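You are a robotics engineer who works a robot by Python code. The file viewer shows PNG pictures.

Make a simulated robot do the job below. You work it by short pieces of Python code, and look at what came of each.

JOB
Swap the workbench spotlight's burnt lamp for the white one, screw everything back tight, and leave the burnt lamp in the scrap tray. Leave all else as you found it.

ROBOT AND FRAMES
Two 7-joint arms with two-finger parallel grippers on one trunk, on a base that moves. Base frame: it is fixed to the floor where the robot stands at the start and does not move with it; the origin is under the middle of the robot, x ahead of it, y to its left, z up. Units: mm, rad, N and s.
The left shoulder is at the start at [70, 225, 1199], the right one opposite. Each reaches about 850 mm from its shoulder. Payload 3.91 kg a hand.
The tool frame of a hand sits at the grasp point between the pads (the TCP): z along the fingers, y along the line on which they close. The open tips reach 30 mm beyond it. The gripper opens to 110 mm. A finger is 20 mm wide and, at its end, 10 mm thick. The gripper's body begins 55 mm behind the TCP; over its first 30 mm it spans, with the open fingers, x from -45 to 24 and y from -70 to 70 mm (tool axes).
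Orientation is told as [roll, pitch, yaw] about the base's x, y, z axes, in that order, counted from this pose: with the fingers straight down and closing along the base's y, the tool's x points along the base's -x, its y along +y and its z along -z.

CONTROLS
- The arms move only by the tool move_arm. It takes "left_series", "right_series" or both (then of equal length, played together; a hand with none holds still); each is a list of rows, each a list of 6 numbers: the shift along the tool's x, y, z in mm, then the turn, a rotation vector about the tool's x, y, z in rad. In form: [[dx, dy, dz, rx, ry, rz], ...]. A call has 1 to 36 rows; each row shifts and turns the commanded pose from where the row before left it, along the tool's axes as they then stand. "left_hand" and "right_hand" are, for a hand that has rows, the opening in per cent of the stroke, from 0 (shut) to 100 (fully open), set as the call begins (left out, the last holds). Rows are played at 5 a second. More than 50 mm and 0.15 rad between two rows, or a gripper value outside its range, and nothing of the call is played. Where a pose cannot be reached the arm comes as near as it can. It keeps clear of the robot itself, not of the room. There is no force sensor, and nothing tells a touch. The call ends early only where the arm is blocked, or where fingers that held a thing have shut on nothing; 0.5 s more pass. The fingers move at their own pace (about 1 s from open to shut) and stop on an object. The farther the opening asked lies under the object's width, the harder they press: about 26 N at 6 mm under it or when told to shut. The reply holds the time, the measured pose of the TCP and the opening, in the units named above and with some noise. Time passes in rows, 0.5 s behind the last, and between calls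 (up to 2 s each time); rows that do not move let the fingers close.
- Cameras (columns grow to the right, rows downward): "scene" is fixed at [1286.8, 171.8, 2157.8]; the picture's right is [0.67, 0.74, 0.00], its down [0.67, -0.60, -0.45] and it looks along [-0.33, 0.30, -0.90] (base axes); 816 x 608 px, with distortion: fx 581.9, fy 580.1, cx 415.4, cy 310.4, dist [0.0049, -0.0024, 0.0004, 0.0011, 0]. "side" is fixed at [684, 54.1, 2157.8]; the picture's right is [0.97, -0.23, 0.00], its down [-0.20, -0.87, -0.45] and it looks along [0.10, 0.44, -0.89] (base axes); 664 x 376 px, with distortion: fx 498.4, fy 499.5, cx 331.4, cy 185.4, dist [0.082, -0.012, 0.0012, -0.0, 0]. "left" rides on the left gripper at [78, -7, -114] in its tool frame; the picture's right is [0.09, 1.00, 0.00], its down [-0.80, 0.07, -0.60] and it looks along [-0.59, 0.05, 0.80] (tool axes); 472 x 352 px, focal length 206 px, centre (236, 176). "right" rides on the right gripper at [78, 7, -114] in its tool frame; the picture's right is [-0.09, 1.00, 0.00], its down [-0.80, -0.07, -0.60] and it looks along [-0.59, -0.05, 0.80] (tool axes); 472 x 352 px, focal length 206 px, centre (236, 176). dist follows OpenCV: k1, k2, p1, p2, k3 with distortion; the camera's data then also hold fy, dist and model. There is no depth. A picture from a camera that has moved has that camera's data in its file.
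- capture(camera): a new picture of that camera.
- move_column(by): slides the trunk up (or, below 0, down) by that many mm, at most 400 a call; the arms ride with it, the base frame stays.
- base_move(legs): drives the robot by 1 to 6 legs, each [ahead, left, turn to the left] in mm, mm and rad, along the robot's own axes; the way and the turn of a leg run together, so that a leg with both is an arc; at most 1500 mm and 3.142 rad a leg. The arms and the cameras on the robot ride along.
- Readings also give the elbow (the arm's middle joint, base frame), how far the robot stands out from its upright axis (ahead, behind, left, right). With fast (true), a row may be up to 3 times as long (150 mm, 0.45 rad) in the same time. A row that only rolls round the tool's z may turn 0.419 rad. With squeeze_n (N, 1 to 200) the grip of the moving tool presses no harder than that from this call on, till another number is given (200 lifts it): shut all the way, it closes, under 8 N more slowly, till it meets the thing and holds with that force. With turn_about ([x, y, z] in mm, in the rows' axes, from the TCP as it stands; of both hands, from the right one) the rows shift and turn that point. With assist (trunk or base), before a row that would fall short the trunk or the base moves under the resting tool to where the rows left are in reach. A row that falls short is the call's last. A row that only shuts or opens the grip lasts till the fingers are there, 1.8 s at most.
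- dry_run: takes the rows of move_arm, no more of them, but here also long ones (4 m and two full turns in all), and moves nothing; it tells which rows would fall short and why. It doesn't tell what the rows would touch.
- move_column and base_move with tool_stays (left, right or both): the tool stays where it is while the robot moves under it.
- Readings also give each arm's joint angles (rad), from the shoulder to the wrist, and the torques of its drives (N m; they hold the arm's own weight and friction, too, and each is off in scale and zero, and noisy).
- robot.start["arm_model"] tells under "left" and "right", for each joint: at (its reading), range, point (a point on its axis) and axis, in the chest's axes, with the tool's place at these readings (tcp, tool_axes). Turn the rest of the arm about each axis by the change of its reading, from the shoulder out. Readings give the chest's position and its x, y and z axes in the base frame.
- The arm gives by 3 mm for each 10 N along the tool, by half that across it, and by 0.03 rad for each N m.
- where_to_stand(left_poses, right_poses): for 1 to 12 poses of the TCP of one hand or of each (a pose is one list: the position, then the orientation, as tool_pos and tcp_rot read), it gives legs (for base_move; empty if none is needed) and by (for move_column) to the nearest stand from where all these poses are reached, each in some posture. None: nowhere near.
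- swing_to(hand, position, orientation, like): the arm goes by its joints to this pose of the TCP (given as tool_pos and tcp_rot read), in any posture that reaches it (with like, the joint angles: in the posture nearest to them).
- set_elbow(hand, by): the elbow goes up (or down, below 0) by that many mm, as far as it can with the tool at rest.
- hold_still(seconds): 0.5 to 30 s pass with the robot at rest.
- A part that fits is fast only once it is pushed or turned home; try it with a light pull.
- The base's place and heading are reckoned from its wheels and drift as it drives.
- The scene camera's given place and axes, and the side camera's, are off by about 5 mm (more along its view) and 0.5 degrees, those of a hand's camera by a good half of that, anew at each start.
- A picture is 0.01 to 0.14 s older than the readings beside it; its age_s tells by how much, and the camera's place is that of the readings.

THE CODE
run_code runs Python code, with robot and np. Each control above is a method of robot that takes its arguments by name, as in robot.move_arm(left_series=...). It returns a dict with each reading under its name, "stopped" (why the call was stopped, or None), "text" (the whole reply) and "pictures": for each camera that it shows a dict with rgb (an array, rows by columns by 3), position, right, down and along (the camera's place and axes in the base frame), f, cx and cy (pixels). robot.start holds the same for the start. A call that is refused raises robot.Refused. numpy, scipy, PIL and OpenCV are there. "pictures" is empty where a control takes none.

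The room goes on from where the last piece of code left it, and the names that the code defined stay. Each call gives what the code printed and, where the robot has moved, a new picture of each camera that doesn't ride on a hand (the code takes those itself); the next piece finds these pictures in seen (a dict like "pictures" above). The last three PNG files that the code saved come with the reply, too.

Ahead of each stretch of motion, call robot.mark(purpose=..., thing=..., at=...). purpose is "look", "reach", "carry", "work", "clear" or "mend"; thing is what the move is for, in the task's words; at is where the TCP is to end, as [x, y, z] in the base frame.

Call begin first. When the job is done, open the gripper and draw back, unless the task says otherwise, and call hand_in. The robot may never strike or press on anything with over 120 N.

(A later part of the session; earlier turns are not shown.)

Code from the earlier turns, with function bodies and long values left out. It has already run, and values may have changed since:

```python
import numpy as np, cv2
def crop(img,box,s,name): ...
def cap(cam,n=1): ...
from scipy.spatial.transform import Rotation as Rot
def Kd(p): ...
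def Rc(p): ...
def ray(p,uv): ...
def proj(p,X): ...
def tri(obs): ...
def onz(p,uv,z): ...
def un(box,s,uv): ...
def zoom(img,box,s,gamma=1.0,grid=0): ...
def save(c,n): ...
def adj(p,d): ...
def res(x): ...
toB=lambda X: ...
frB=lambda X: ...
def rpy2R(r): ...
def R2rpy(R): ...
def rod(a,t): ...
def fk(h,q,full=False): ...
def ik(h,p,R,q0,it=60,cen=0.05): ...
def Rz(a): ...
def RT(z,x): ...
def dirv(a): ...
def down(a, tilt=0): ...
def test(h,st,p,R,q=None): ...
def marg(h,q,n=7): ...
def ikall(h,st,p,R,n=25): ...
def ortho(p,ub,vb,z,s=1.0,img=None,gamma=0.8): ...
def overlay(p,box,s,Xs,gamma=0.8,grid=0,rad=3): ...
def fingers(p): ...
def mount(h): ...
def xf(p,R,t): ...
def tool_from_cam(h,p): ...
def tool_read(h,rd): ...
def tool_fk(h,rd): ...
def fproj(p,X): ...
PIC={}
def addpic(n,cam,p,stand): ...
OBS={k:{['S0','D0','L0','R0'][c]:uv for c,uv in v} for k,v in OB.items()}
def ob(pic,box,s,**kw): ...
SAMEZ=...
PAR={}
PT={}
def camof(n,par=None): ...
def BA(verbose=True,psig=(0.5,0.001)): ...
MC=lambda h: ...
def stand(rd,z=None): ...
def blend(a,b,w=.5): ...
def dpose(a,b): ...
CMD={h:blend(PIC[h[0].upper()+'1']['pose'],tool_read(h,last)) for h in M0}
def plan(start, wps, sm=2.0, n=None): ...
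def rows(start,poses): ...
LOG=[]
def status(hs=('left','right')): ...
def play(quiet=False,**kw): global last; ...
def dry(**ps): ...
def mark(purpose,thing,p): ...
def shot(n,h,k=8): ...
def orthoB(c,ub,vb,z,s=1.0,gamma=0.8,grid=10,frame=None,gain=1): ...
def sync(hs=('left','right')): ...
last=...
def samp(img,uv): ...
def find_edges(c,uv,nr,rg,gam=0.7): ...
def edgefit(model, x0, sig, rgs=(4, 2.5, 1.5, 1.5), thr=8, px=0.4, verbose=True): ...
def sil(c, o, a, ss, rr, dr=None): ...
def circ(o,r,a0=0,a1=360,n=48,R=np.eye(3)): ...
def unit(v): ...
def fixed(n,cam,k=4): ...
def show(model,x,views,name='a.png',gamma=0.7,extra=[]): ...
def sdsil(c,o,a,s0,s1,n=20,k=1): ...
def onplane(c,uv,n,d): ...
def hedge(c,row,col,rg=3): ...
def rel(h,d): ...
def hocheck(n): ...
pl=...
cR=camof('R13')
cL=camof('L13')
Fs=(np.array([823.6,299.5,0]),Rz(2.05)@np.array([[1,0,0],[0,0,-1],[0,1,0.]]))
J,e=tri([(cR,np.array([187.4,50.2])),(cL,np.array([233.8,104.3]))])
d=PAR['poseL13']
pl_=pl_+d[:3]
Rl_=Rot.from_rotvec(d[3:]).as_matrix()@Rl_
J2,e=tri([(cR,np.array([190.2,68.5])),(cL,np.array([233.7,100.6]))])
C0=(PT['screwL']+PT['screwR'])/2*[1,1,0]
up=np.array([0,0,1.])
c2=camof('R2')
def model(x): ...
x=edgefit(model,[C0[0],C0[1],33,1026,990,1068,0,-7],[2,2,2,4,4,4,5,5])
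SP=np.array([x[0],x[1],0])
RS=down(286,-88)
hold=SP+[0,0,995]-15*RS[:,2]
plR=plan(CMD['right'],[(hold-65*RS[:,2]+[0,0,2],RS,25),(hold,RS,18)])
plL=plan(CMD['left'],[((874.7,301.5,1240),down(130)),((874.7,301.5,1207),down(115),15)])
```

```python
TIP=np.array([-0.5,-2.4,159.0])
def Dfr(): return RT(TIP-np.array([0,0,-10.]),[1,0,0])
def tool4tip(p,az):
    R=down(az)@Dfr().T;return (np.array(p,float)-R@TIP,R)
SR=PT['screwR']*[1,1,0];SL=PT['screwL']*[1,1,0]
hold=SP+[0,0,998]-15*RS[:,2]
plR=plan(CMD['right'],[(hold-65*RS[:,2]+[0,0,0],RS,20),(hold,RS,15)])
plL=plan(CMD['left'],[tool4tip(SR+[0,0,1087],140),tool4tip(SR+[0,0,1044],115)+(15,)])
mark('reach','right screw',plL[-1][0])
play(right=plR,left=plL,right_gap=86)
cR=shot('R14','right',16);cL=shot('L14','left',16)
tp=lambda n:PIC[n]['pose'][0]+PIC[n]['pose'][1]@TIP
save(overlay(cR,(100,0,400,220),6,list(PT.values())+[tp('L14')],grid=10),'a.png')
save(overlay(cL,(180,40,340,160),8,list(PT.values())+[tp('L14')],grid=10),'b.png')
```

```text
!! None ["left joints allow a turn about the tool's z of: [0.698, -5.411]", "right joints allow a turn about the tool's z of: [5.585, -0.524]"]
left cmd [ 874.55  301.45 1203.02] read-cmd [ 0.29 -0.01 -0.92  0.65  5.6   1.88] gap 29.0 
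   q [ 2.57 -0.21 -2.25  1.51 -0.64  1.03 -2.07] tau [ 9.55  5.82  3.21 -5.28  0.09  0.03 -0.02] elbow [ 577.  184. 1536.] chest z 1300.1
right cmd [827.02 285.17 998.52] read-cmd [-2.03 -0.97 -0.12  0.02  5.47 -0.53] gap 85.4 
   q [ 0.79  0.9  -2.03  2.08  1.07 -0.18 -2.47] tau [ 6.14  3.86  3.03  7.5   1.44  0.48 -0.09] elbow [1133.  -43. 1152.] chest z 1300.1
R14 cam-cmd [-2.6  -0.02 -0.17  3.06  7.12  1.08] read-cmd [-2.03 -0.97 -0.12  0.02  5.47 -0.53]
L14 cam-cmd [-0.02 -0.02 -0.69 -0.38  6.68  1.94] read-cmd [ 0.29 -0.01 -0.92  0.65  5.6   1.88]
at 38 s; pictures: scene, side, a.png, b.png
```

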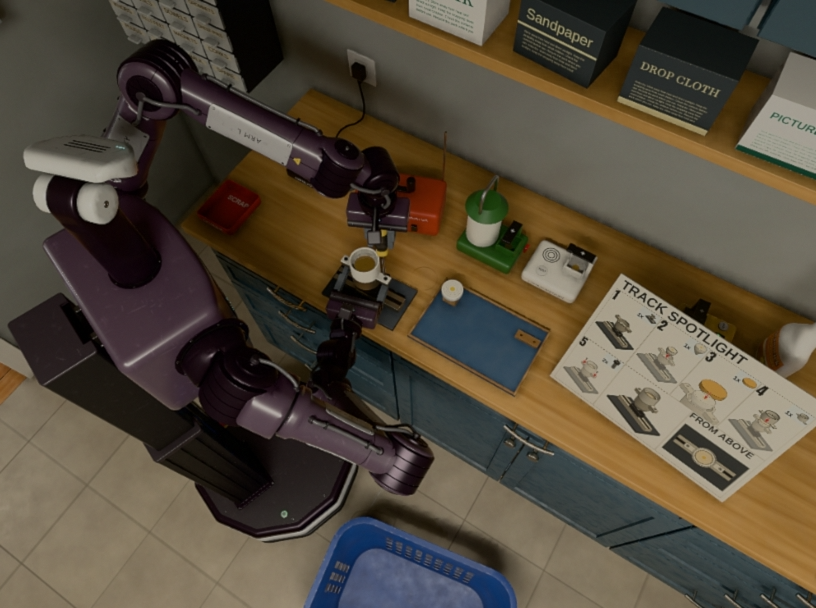

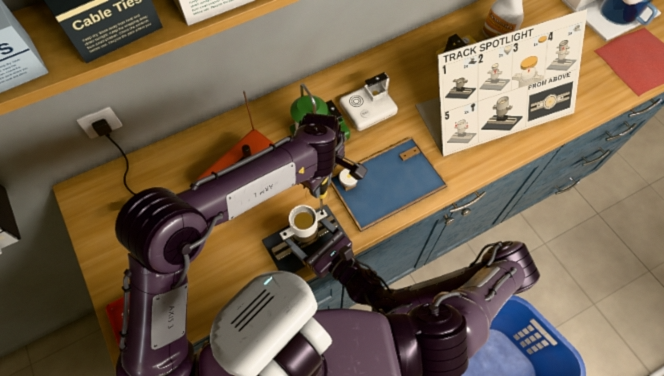

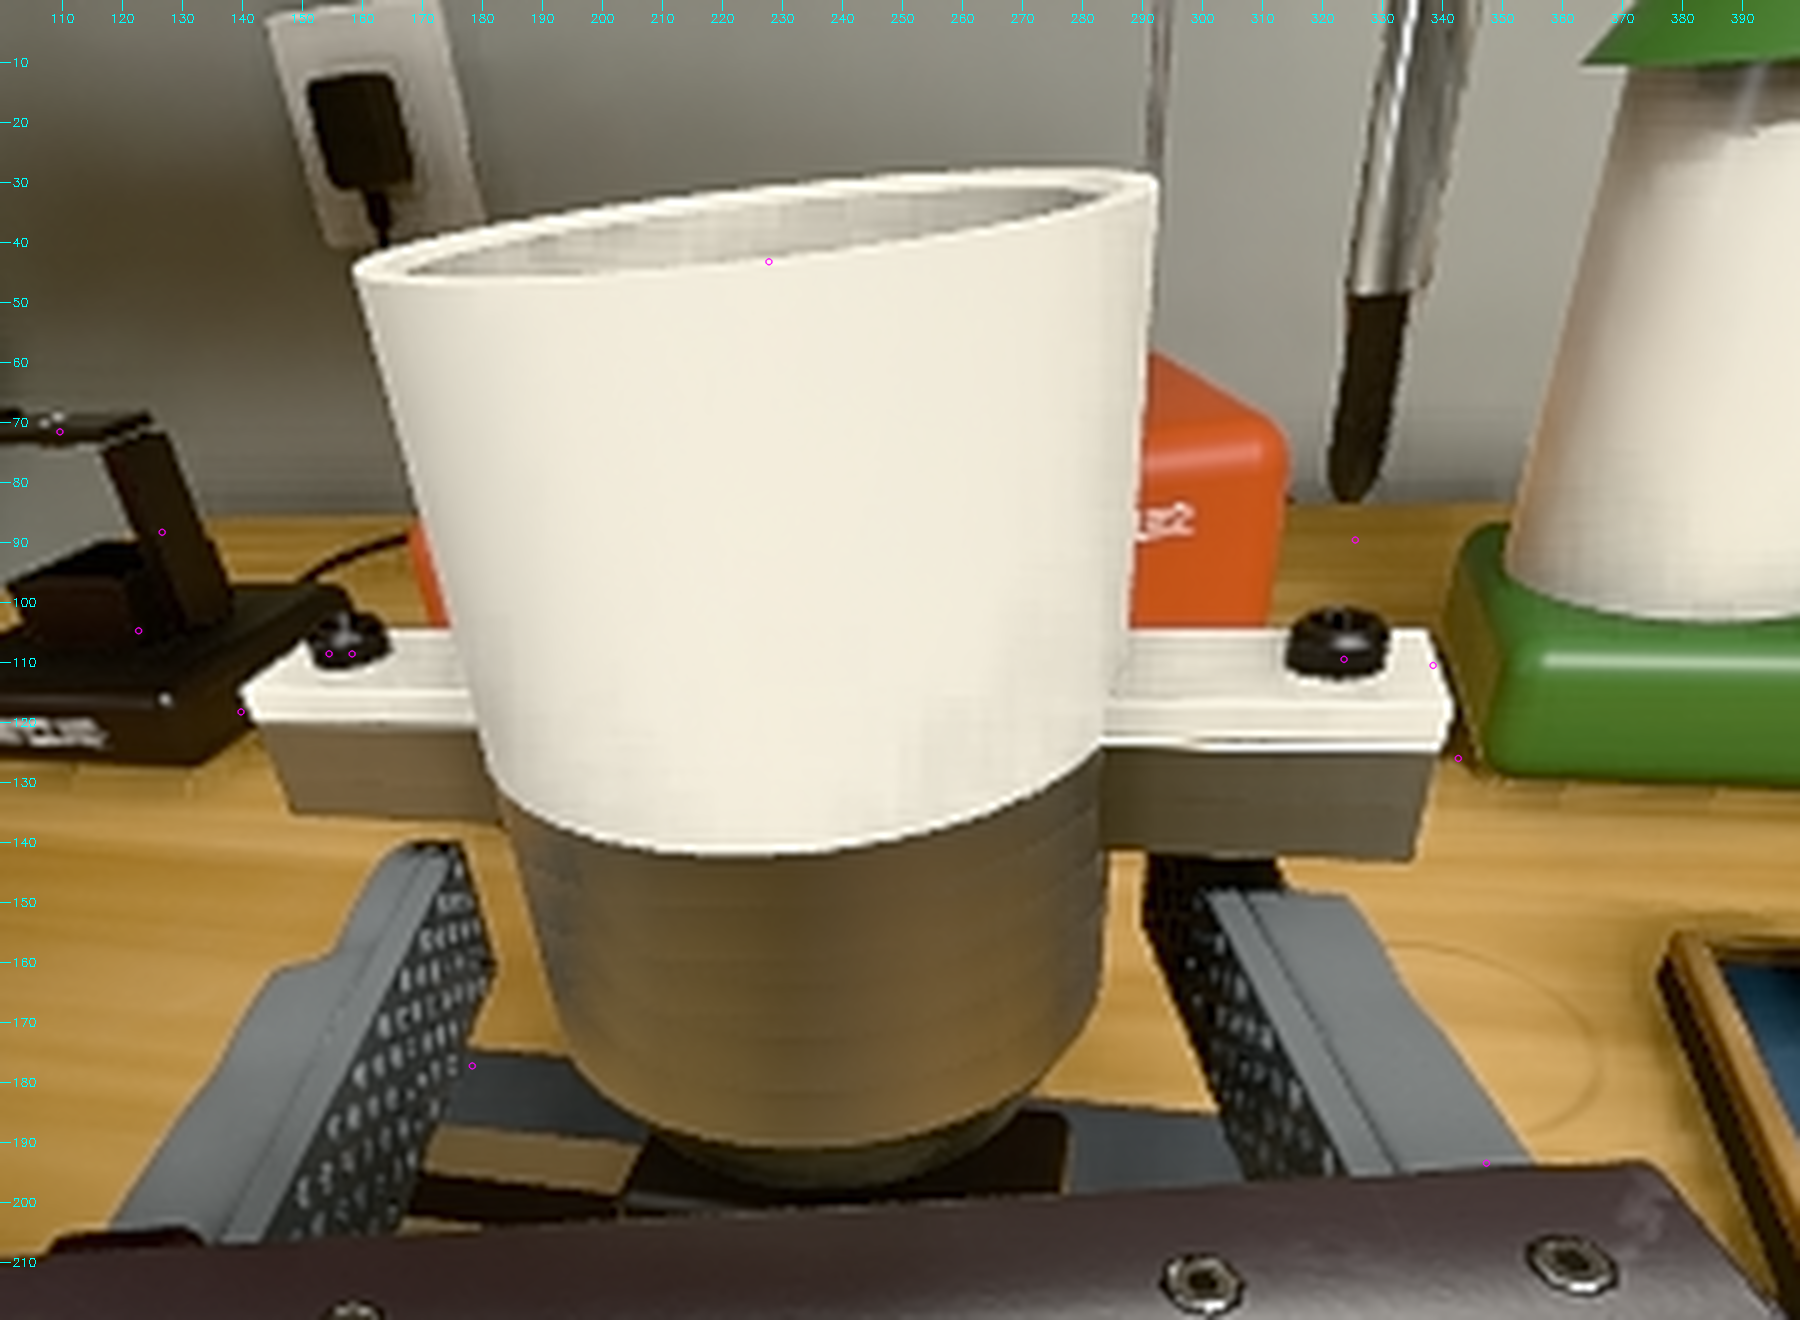

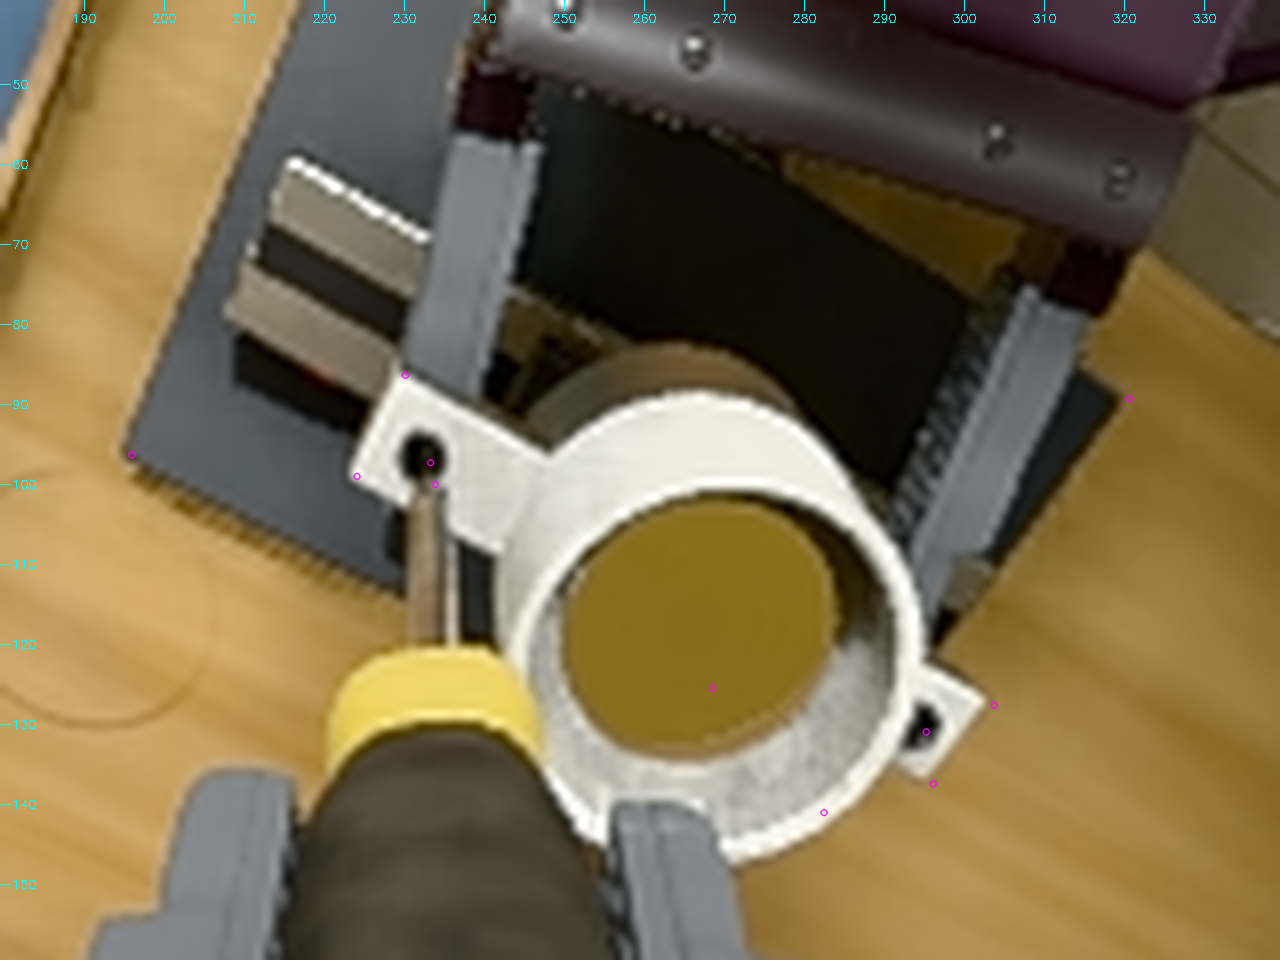

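```python
def play(quiet=False,**kw):
    global last
    a={};ps={h:kw.pop(h) for h in('left','right') if h in kw};n=max(len(p) for p in ps.values())
    for h,p in ps.items(): a[h+'_series']=rows(CMD[h],p+[p[-1]]*(n-len(p)))
    for h in('left','right'):
        if h+'_gap' in kw: a[h+'_hand']=float(kw.pop(h+'_gap'))/1.1
    r=robot.move_arm(**a,**kw);last=r
    for h,p in ps.items(): CMD[h]=p[-1]
    LOG.append((dict(CMD),{k:v for k,v in r.items() if k!='pictures'}))
    ex=[l for l in r['text'].split('\n') if l.split(':')[0] not in robot.start and 'joints allow' not in l]
    if r['stopped'] or ex: print('!!',r['stopped'],ex)
    if not quiet: status(tuple(ps));print('  ',[l.split('of:')[1] for l in r['text'].split('\n') if 'joints allow' in l])
    return r
play(right=[CMD['right']],right_gap=0)
cR=shot('R15','right',24);cL=shot('L15','left',16)
save(np.hstack([zoom(cR['avg'],(302,35,346,125),11,0.5,5),zoom(np.clip(cR['avg']*3,0,255),(302,35,346,125),11,0.8,5),zoom(cL['avg'],(218,82,250,127),22,0.7,5)]),'a.png')
save(np.hstack([zoom(cR['avg'],(132,90,192,145),15,1.5,5),zoom(cR['avg'],(290,90,350,145),15,1.5,5)]),'b.png')
```

```text
right cmd [827.02 285.17 998.52] read-cmd [ 0.11 -0.46 -0.72  3.79  1.72 -4.45] gap 65.3 
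   q [ 0.79  0.9  -2.03  2.08  1.08 -0.18 -2.48] tau [ 5.79  2.15  2.58  9.2   0.77  1.06 -0.07] elbow [1133.  -43. 1152.] chest z 1298.0
   [' [5.585, -0.524]']
R15 cam-cmd [-0.66  0.43 -0.52  5.16  2.59 -6.87] read-cmd [ 0.11 -0.46 -0.72  3.79  1.72 -4.45]
L15 cam-cmd [-1.38 -0.95 -0.25 -1.63  4.75  3.78] read-cmd [ 0.53  0.45 -0.82  0.65  5.6   1.88]
at 40 s; pictures: scene, side, a.png, b.png
```

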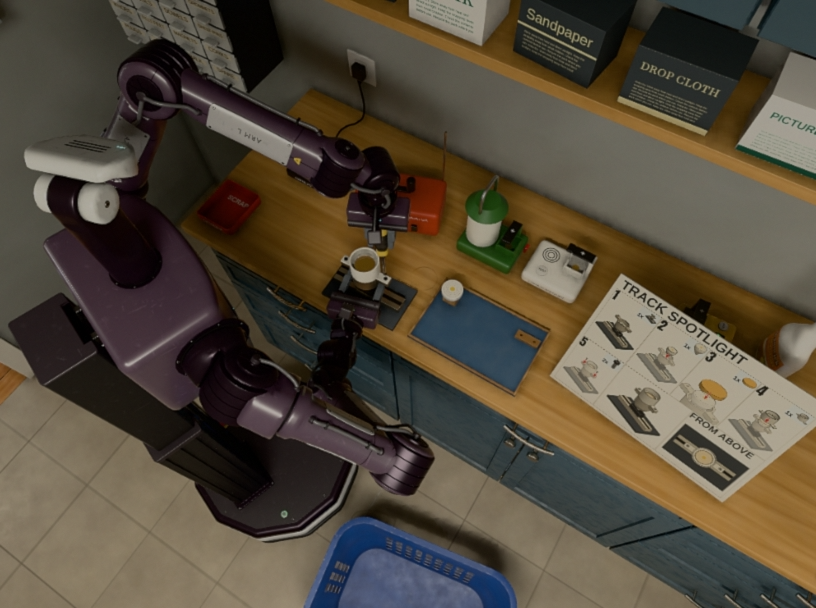

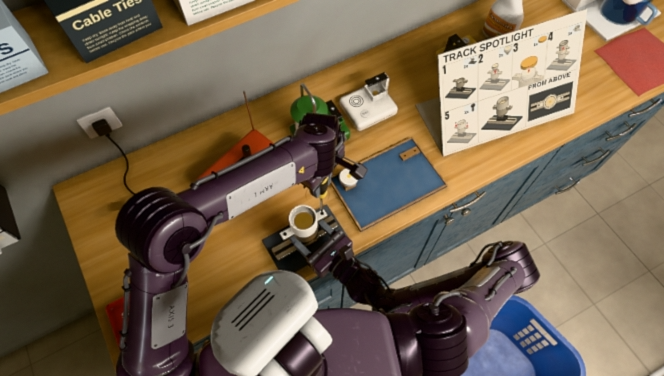

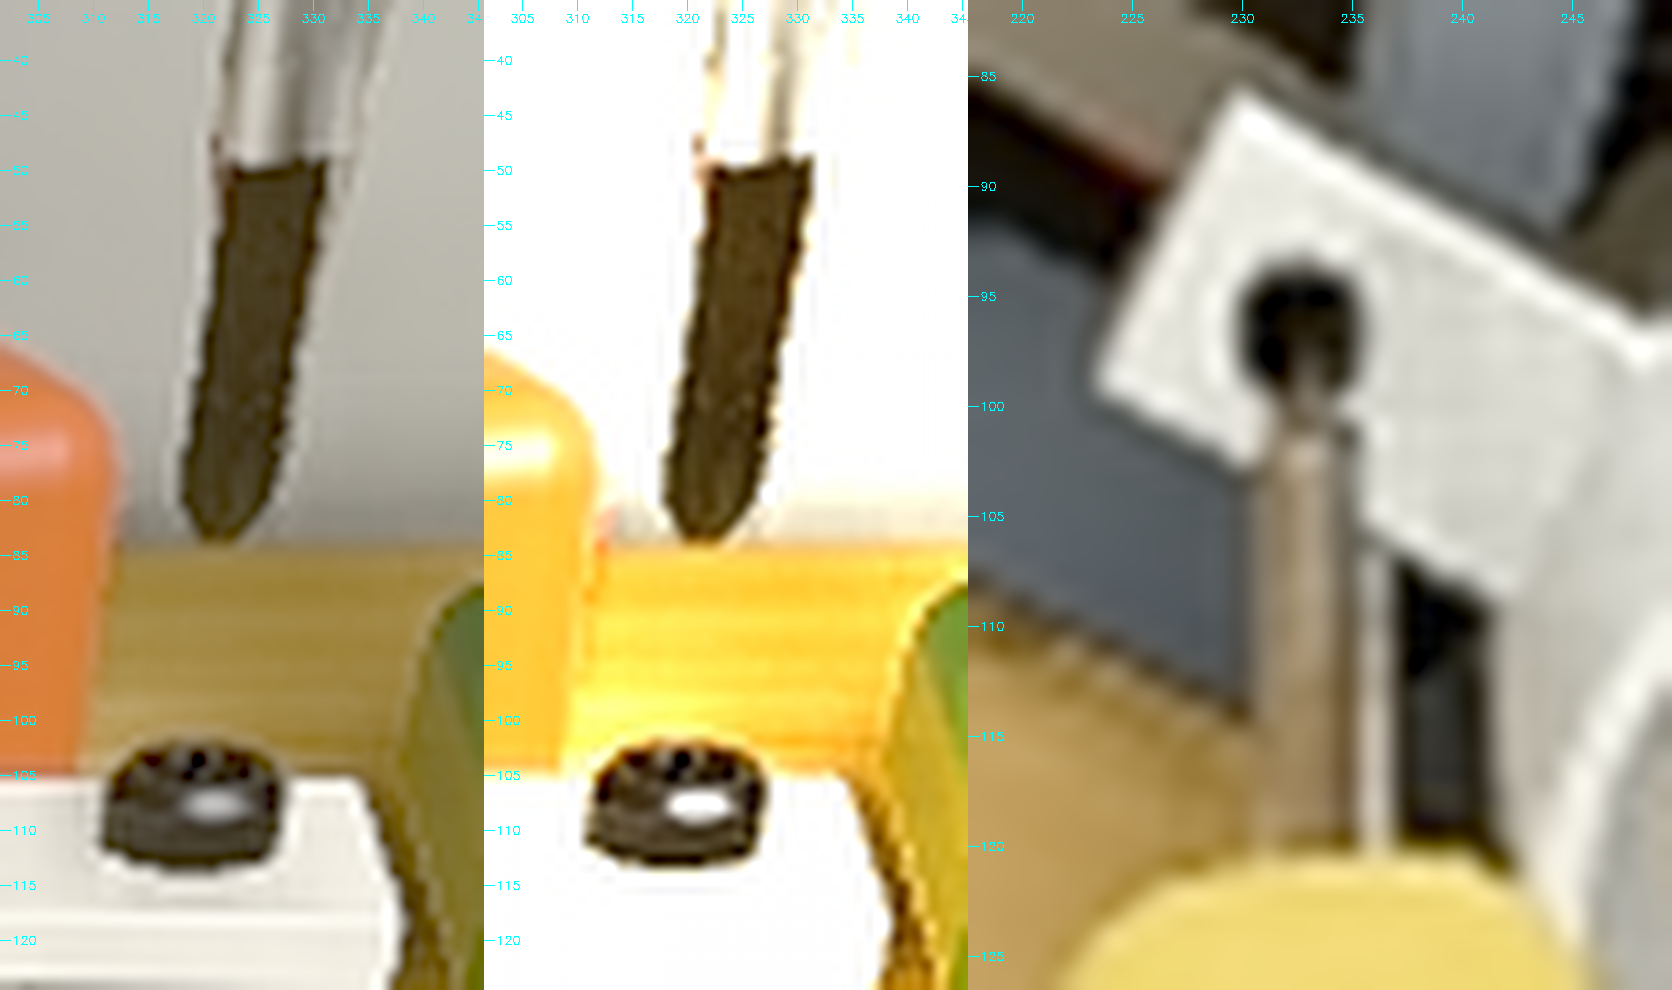

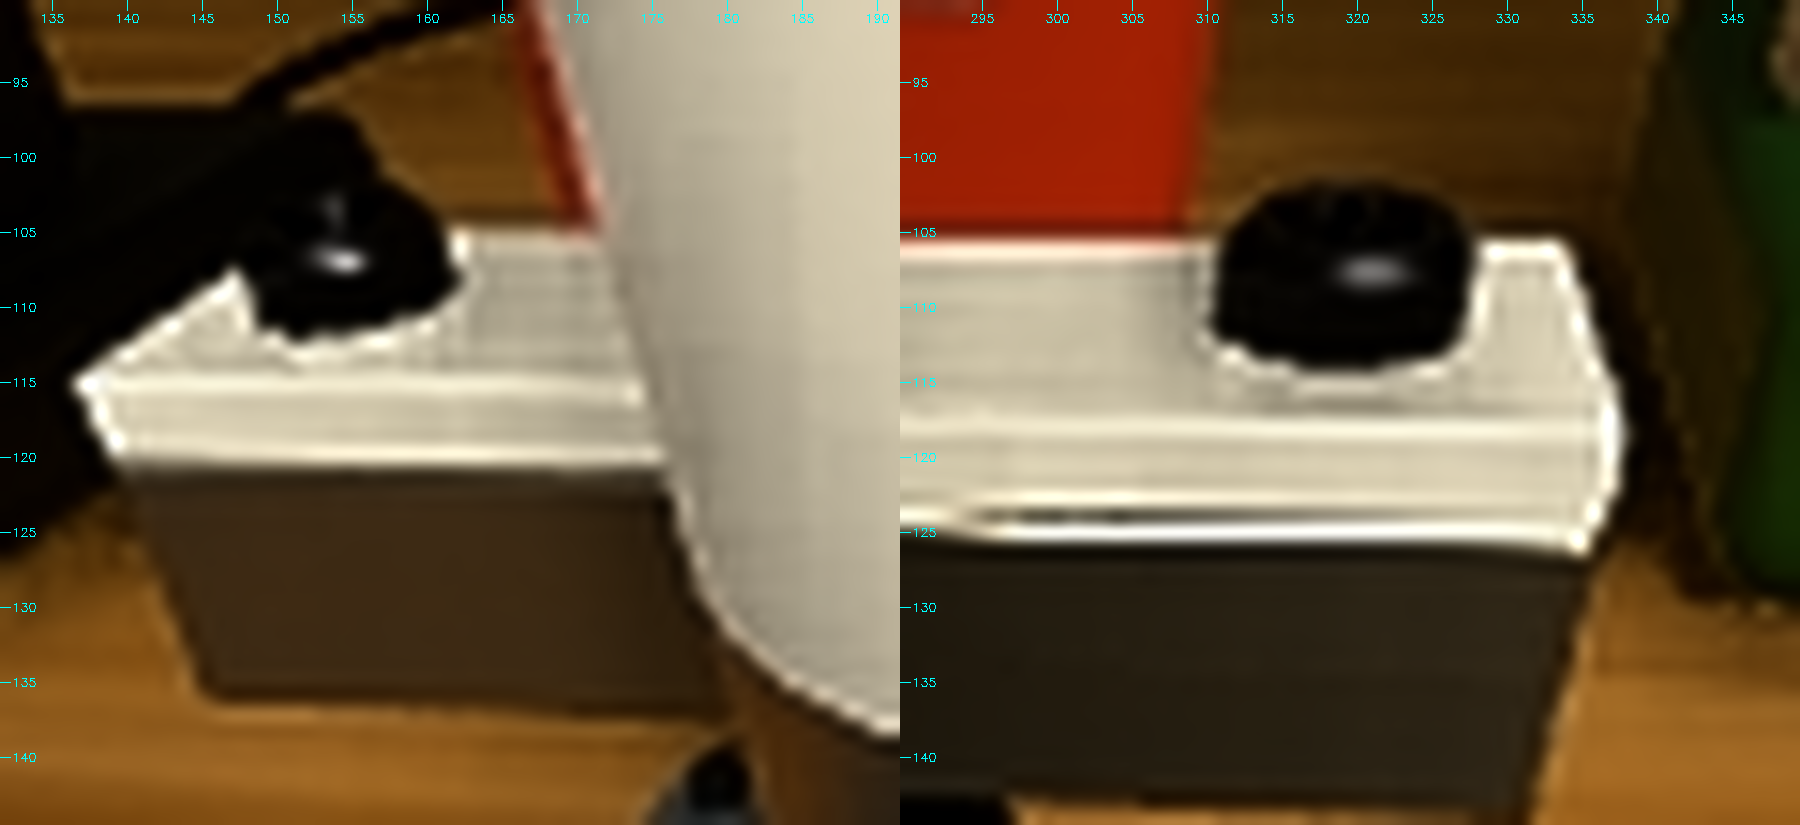

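```python
for k in('earLF','earLB','earRF','earRB'):
    for n in('S0','D0'): OBS[k].pop(n,None)
ob('R15',(132,90),15,earLF=(74,384),screwL=(340,255));ob('R15',(290,90),15,earRF=(1628-900,428),earRB=(1566-900,238))
ob('R15',(302,35),11,screwR=(193,806))
ob('L15',(218,82),22,screwR=(1301-968,326),earRF=(1237-968,85),earRB=(1091-968,387))
ob('L14',(180,40),8,screwR=(423,456),earRF=(399,368),earRB=(347,477),earLF=(987,699),earLB=(925,780),plateBL=(1120,396),plateBR=(121,456))
for k in('earLF','earLB','plateBL','plateBR'): OBS[k]['L15']=OBS[k]['L14']+(OBS['screwR']['L15']-OBS['screwR']['L14'])*0
OBS['earRF'].pop('R2');SAMEZ+=[('earLF','earRF'),('earRF','earRB')]
BA(False,psig=(0.7,0.0012))
for k in('screwL','screwR','earLF','earLB','earRF','earRB'): print(k,PT[k],{n:np.round(fproj(camof(n),PT[k])[0]-uv,1) for n,uv in OBS[k].items()})
print({k:PAR[k]*[1,1,1,1e3,1e3,1e3] for k in('mleft','mright','poseR15','poseL15')})
cR=camof('R15');cL=camof('L15')
def tpose(n):
    t,R=PIC[n]['pose'];d=PAR.get('pose'+n,np.zeros(6));return t+d[:3],Rot.from_rotvec(d[3:]).as_matrix()@R
S_,e=tri([(cR,OBS['screwR']['R15']),(cL,OBS['screwR']['L15'])]);print(S_,e)
J,e=tri([(cR,np.array([326.7,48.6])),(cL,np.array([233.2,102.9]))]);print('junction',J-S_,e,tpose('L15')[1].T@(J-tpose('L15')[0]))
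J2,e=tri([(cR,np.array([321.2,84])),(cL,np.array([233.1,98.8]))]);print('tip',J2-S_,e,tpose('L15')[1].T@(J2-tpose('L15')[0]))
def vframe(c,S):
    n=unit((c['position']-S)*[1,1,0]);return (S*[1,1,0],np.array([np.cross([0,0,1],n),[0,0,1],n]).T)
def sideview(c,S,zr=(1024,1068),s=18,gamma=0.55,w=12): return orthoB(c,(-w,w),zr,0,s,gamma,2,vframe(c,S))
save(np.hstack([sideview(cR,PT['screwR'],(1020,1080)),sideview(cR,PT['screwL'],(1020,1080))]),'a.png')
```

```text
screwL [ 771.18  297.53 1033.08] {'S0': array([-0.1, -0.1]), 'D0': array([ 0., -0.]), 'R1': array([ 0.2, -0.2]), 'R2': array([-0.1, -0. ]), 'L2': array([-0.1, -0.4]), 'R13': array([-0.2, -0.1]), 'L13': array([0.1, 0.1]), 'L3': array([-0.,  0.]), 'L4': array([-0.,  0.]), 'R15': array([ 0.2, -0. ])}
screwR [ 874.71  301.35 1032.83] {'S0': array([-0.1, -0.1]), 'D0': array([0.2, 0. ]), 'R2': array([ 0.1, -0.2]), 'R13': array([0.2, 0.1]), 'L13': array([-0.1,  0.1]), 'R15': array([-0.1, -0.1]), 'L15': array([-0.2, -0. ]), 'L14': array([-0.1, -0.1])}
earLF [ 762.54  288.16 1030.71] {'R1': array([-0.2, -0.3]), 'L2': array([-0. , -0.2]), 'L13': array([-0.4, -0.7]), 'L4': array([-0. , -0.6]), 'R15': array([-0.2,  0. ]), 'L14': array([ 0.1, -0. ]), 'L15': array([ 0.1, -0. ])}
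earLB [ 761.49  306.3  1030.27] {'R1': array([0.1, 0.7]), 'L2': array([ 0.2, -0.1]), 'L13': array([-0.1,  0.1]), 'L14': array([ 0.3, -0.2]), 'L15': array([ 0.4, -0.2])}
earRF [ 884.05  292.2  1030.92] {'L13': array([0.2, 0.4]), 'R15': array([0.2, 0.2]), 'L15': array([-0. ,  0.5]), 'L14': array([0.1, 0.5])}
earRB [ 883.51  310.93 1030.72] {'R2': array([0.2, 0.8]), 'R15': array([-0.1,  0. ]), 'L15': array([ 0.2, -0.2]), 'L14': array([ 0.3, -0.2])}
{'mleft': array([ 2.69,  1.09,  0.67,  4.89, -3.73,  1.37]), 'mright': array([-0.56,  0.38,  2.42, -0.93, -3.46, -6.18]), 'poseR15': array([ 0.42, -0.71, -0.3 ,  0.05,  0.23, -0.03]), 'poseL15': array([-0.7 ,  0.38,  0.18,  0.57,  0.4 , -0.54])}
[ 874.64  301.25 1032.82] [array([-0.2, -0.1]), array([-0.1, -0.1])]
junction [-0.79 -0.4  28.24] [array([0.6, 0.1]), array([0.2, 0.1])] [  0.76  -2.8  141.58]
tip [-0.62 -0.62 12.58] [array([0.5, 0.1]), array([0.2, 0.1])] [  1.02  -3.16 157.23]
at 40 s; pictures: a.png
```

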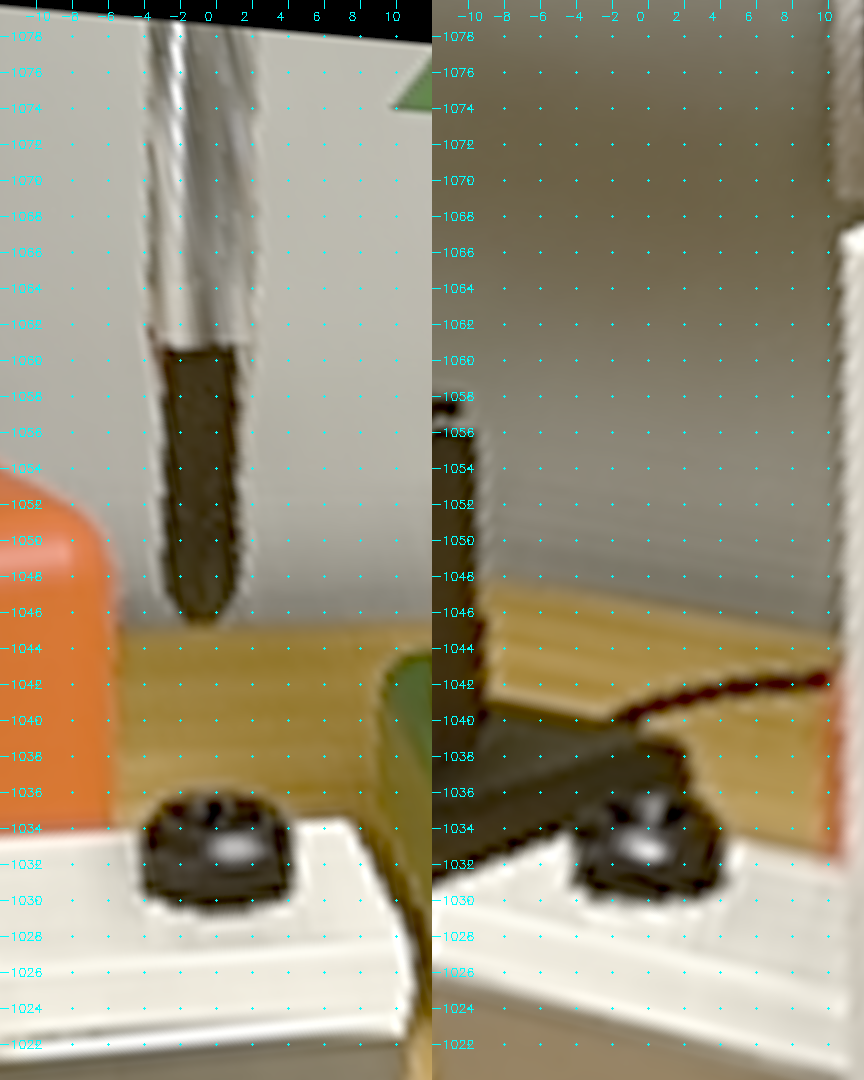

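```python
def tipcmd(): return CMD['left'][0]+CMD['left'][1]@TIP
TIP=np.array([0.2,-2.7,157.5])
T=tipcmd();print(T)
T=T+[0.8,0.3,-8.5];AZ=85
play(left=plan(CMD['left'],[tool4tip(T,AZ)],sm=1.2))
NS=[16]
def look(S,zr=(1022,1066),n=6,prev=[],name='a.png'):
    NS[0]+=1;k=str(NS[0])
    global cL,cR
    cR=dict(cR,avg=cap('right',n)['avg']);cR.pop('g',None);PIC['R'+k]=dict(cam='x',c=cR)
    cL=shot('L'+k,'left',n)
    a=sideview(cR,S,zr);b=zoom(cL['avg'],(215,78,251,122),18,0.7,5)
    H=max(a.shape[0],b.shape[0]);im=np.hstack([np.pad(i,((0,H-i.shape[0]),(0,4),(0,0))) for i in prev+[a,b]]);save(im,name)
    p,R=PIC['L'+k]['pose'];print('tip by readings',p+R@TIP,'cmd',tipcmd())
    return a
v0=look(PT['screwR'])
```

```text
[ 875.26  301.04 1045.5 ]
left cmd [ 875.9   301.37 1194.52] read-cmd [-0.24  0.36  0.18  1.79 -0.27  1.49] gap 29.0 
   q [ 2.6  -0.24 -2.31  1.54 -0.51  1.02 -2.51] tau [ 9.55  6.33  2.7  -5.3   0.07  0.03 -0.09] elbow [ 581.  171. 1539.] chest z 1297.6
   [' [0.0, -5.934]']
L17 cam-cmd [-0.74  0.11 -0.72 -0.21 -1.52  2.71] read-cmd [-0.24  0.36  0.18  1.79 -0.27  1.49]
tip by readings [ 875.7   301.7  1036.73] cmd [ 876.06  301.34 1037.  ]
at 42 s; pictures: scene, side, a.png
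```

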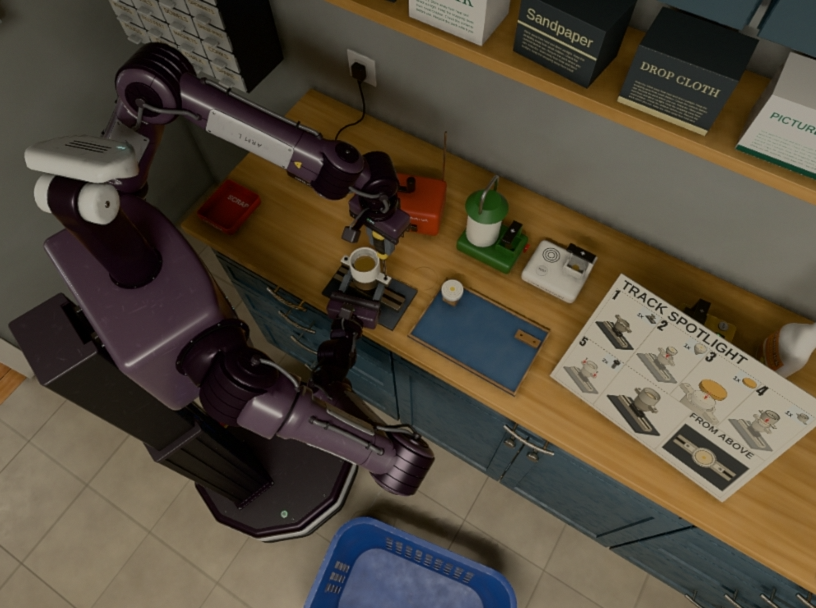

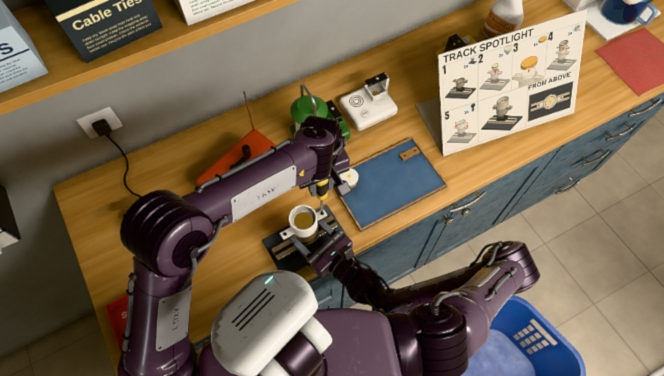

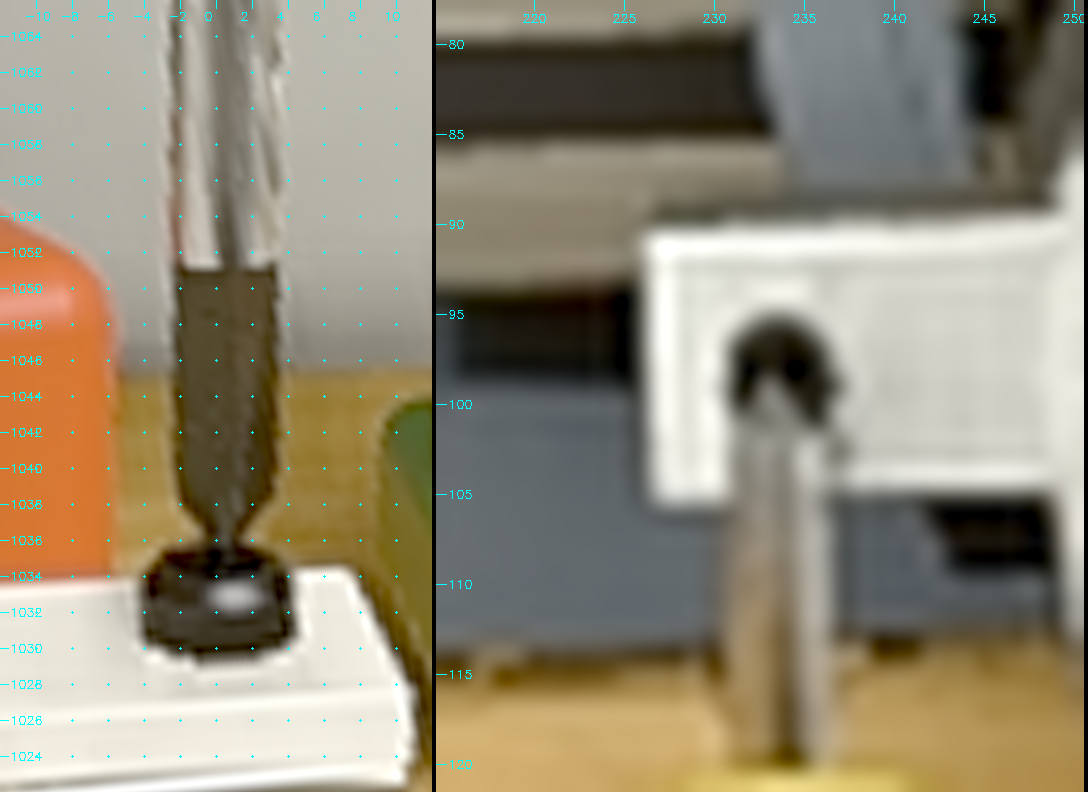

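```python
T=T+[-0.5,-0.2,-6]
mark('work','right screw',tool4tip(T,AZ)[0])
play(left=plan(CMD['left'],[tool4tip(T,AZ)+(4,)],sm=1))
v1=look(PT['screwR'],prev=[v0])
```

```text
left cmd [ 875.4   301.17 1188.52] read-cmd [ 0.81  0.29  1.08 -0.03  1.89  1.49] gap 29.0 
   q [ 2.6  -0.24 -2.31  1.54 -0.51  1.01 -2.51] tau [ 8.95  5.63  2.55 -5.09  0.13 -0.3  -0.02] elbow [ 583.  173. 1543.] chest z 1297.6
   [' [0.0, -5.934]']
L18 cam-cmd [-0.9  -0.23 -0.1  -2.53 -0.1   2.64] read-cmd [ 0.81  0.29  1.08 -0.03  1.89  1.49]
tip by readings [ 875.37  300.97 1031.49] cmd [ 875.56  301.14 1031.  ]
at 43 s; pictures: scene, side, a.png
```

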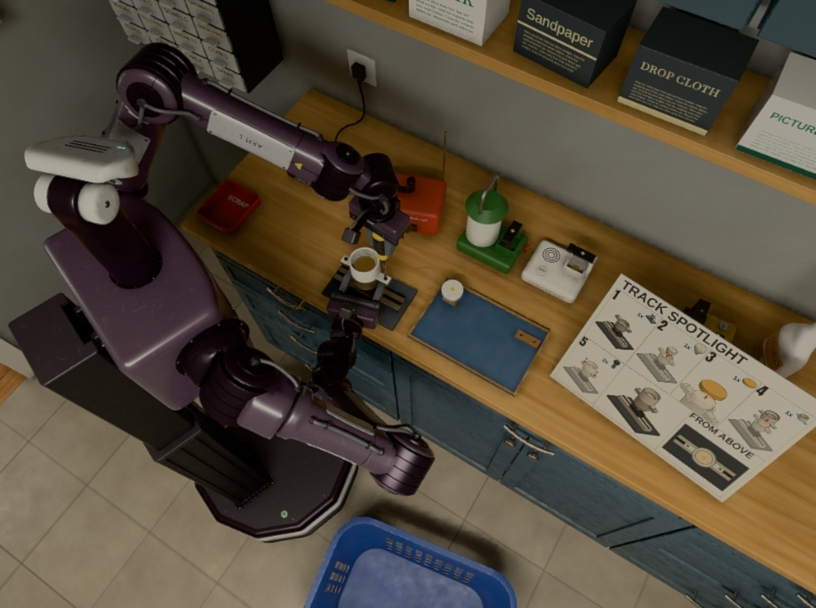

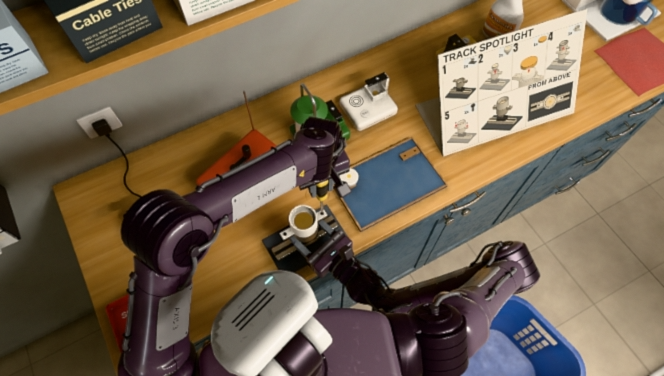

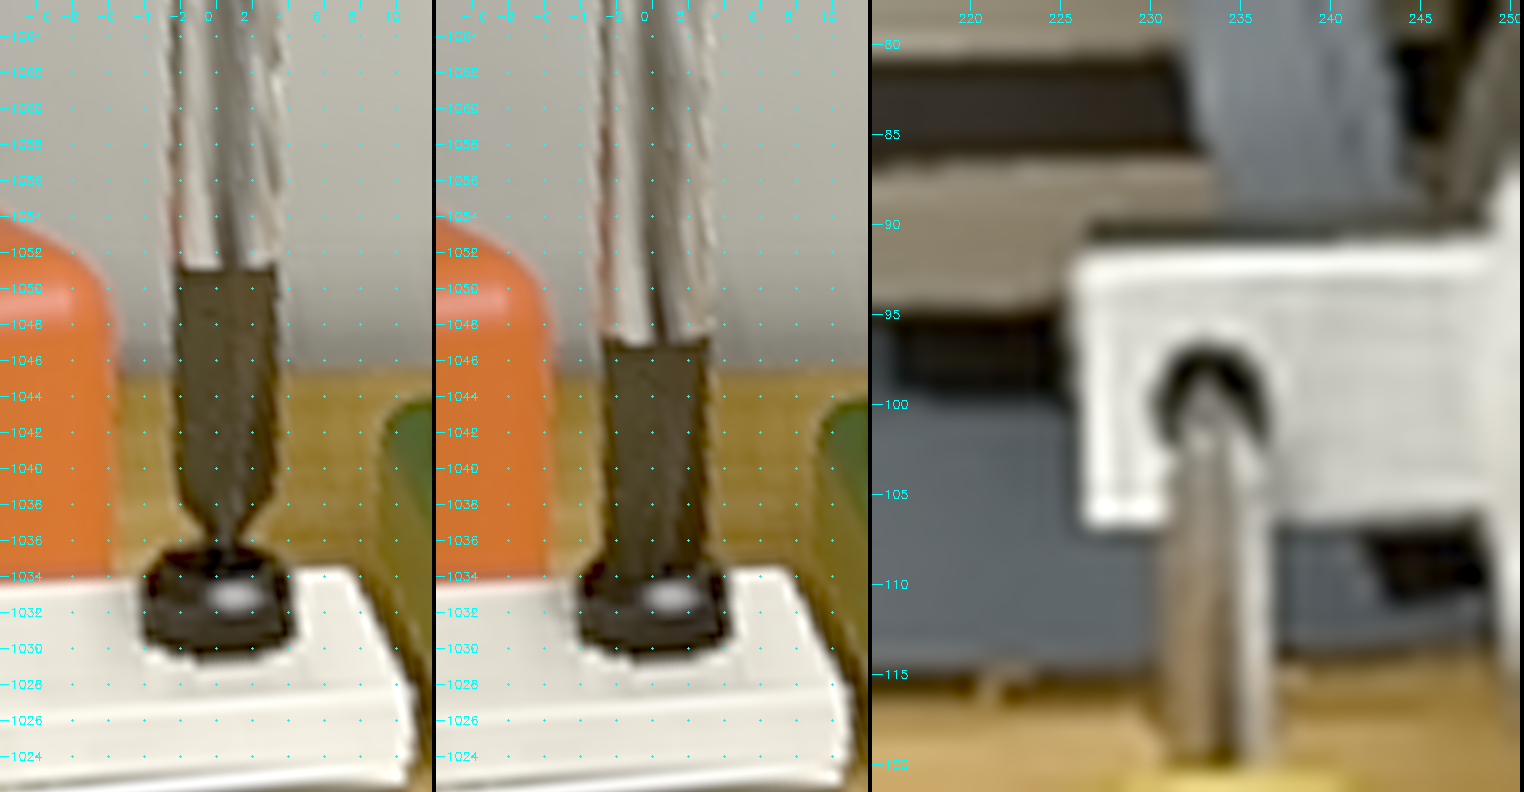

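```python
def turnplan(T0,T1,a0,a1,step=0.14,ease=1):
    n=int(np.ceil(abs(np.radians(a1-a0))/step))+ease
    w=np.ones(n)
    if ease: w[0]=w[-1]=.5
    s=np.cumsum(w)/w.sum()
    return [tool4tip(T0+(T1-T0)*k,a0+(a1-a0)*k) for k in s]
T=T+[0,0,-3]
play(left=[tool4tip(T,AZ)]+turnplan(T,T,85,180));AZ=180
v2=look(PT['screwR'],prev=[v1])
```

```text
left cmd [ 875.54  300.98 1185.52] read-cmd [ 0.03 -0.59  4.08 -1.87  4.81 -5.38] gap 29.0 
   q [ 2.35 -0.14 -2.03  1.43 -1.1   0.86 -1.22] tau [ 7.94  3.99  4.04 -3.07  0.1  -0.51 -0.01] elbow [ 575.  235. 1500.] chest z 1298.7
   [' [2.094, -4.363]']
L19 cam-cmd [ 0.28  0.78  4.11 -3.21  4.93 -1.01] read-cmd [ 0.03 -0.59  4.08 -1.87  4.81 -5.38]
tip by readings [ 874.94  300.84 1032.09] cmd [ 875.56  301.14 1028.  ]
at 46 s; pictures: scene, side, a.png
```

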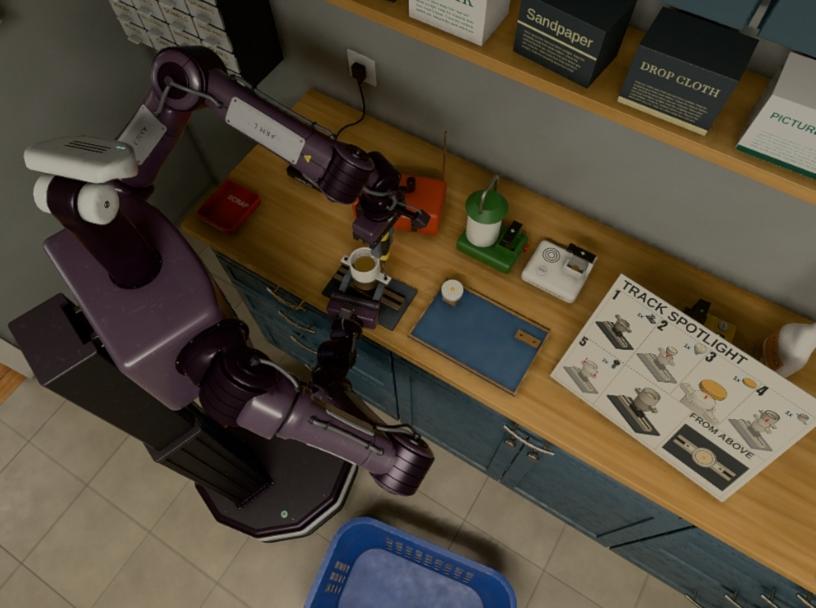

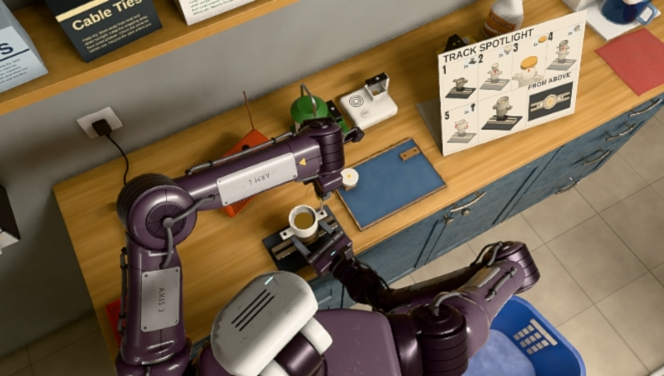

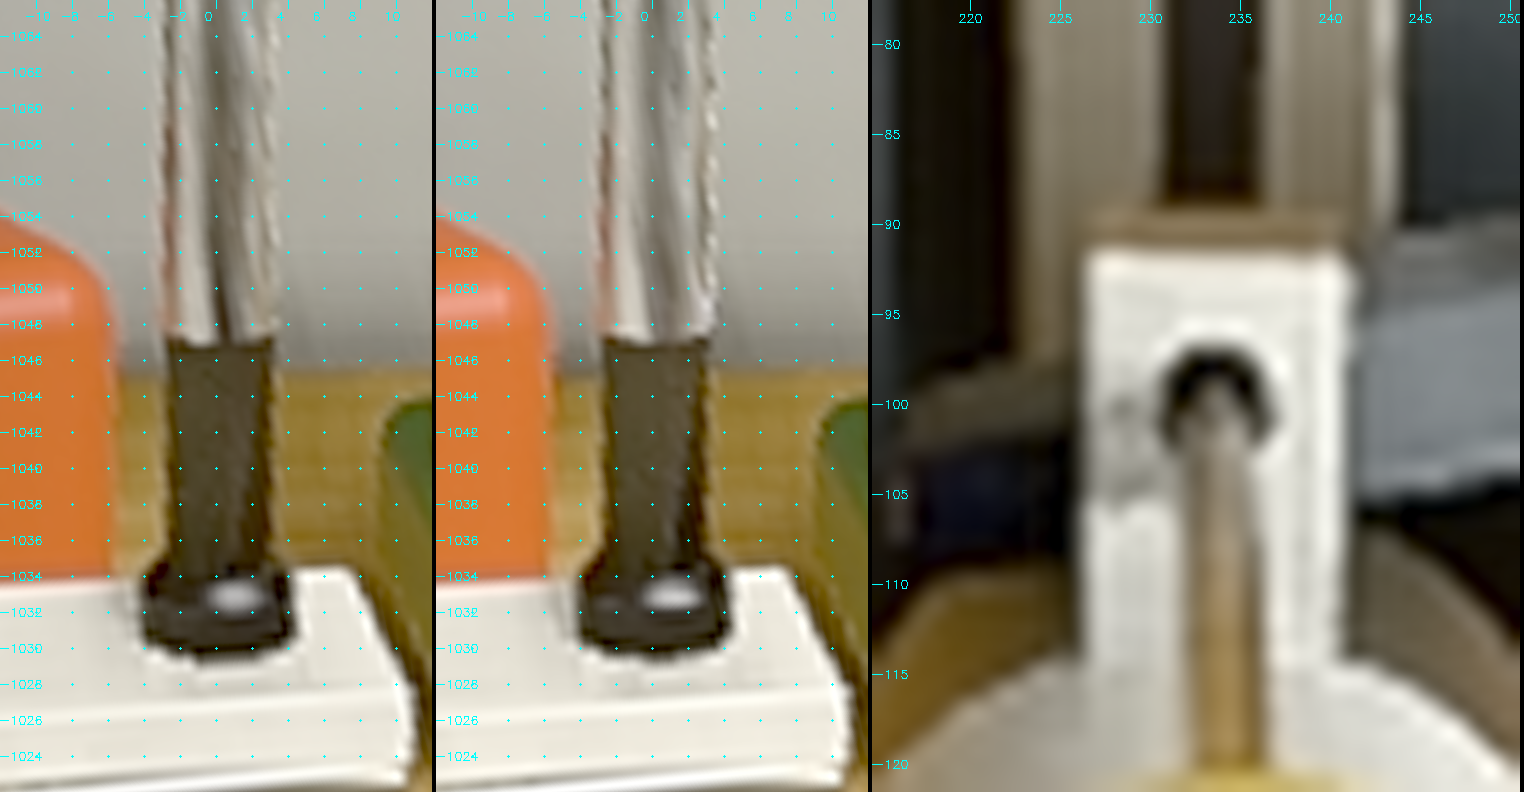

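```python
pl=turnplan(T,T+[0,0,0.5],180,420,0.3)
dry(left=pl)
FAST={}
try: play(left=pl)
except robot.Refused as ex:
    print(ex);FAST=dict(fast=True);play(left=pl,**FAST)
AZ=420;T=T+[0,0,.5]
v3=look(PT['screwR'],prev=[v1,v2])
```

```text
dry 15 every row is in reach
left cmd [ 875.42  301.23 1186.02] read-cmd [ 0.19 -0.02  2.88 -5.19 -0.61  2.83] gap 28.9 
   q [ 2.25 -0.12 -1.9   1.38 -1.31  0.74  2.87] tau [ 8.62  2.87  4.43 -2.64  0.04 -0.11 -0.1 ] elbow [ 580.  251. 1478.] chest z 1298.7
   [' [2.618, -0.175]']
L20 cam-cmd [-1.66  0.3   4.   -7.02 -0.09  3.52] read-cmd [ 0.19 -0.02  2.88 -5.19 -0.61  2.83]
tip by readings [ 874.87  300.32 1031.94] cmd [ 875.56  301.14 1028.5 ]
at 49 s; pictures: scene, side, a.png
```

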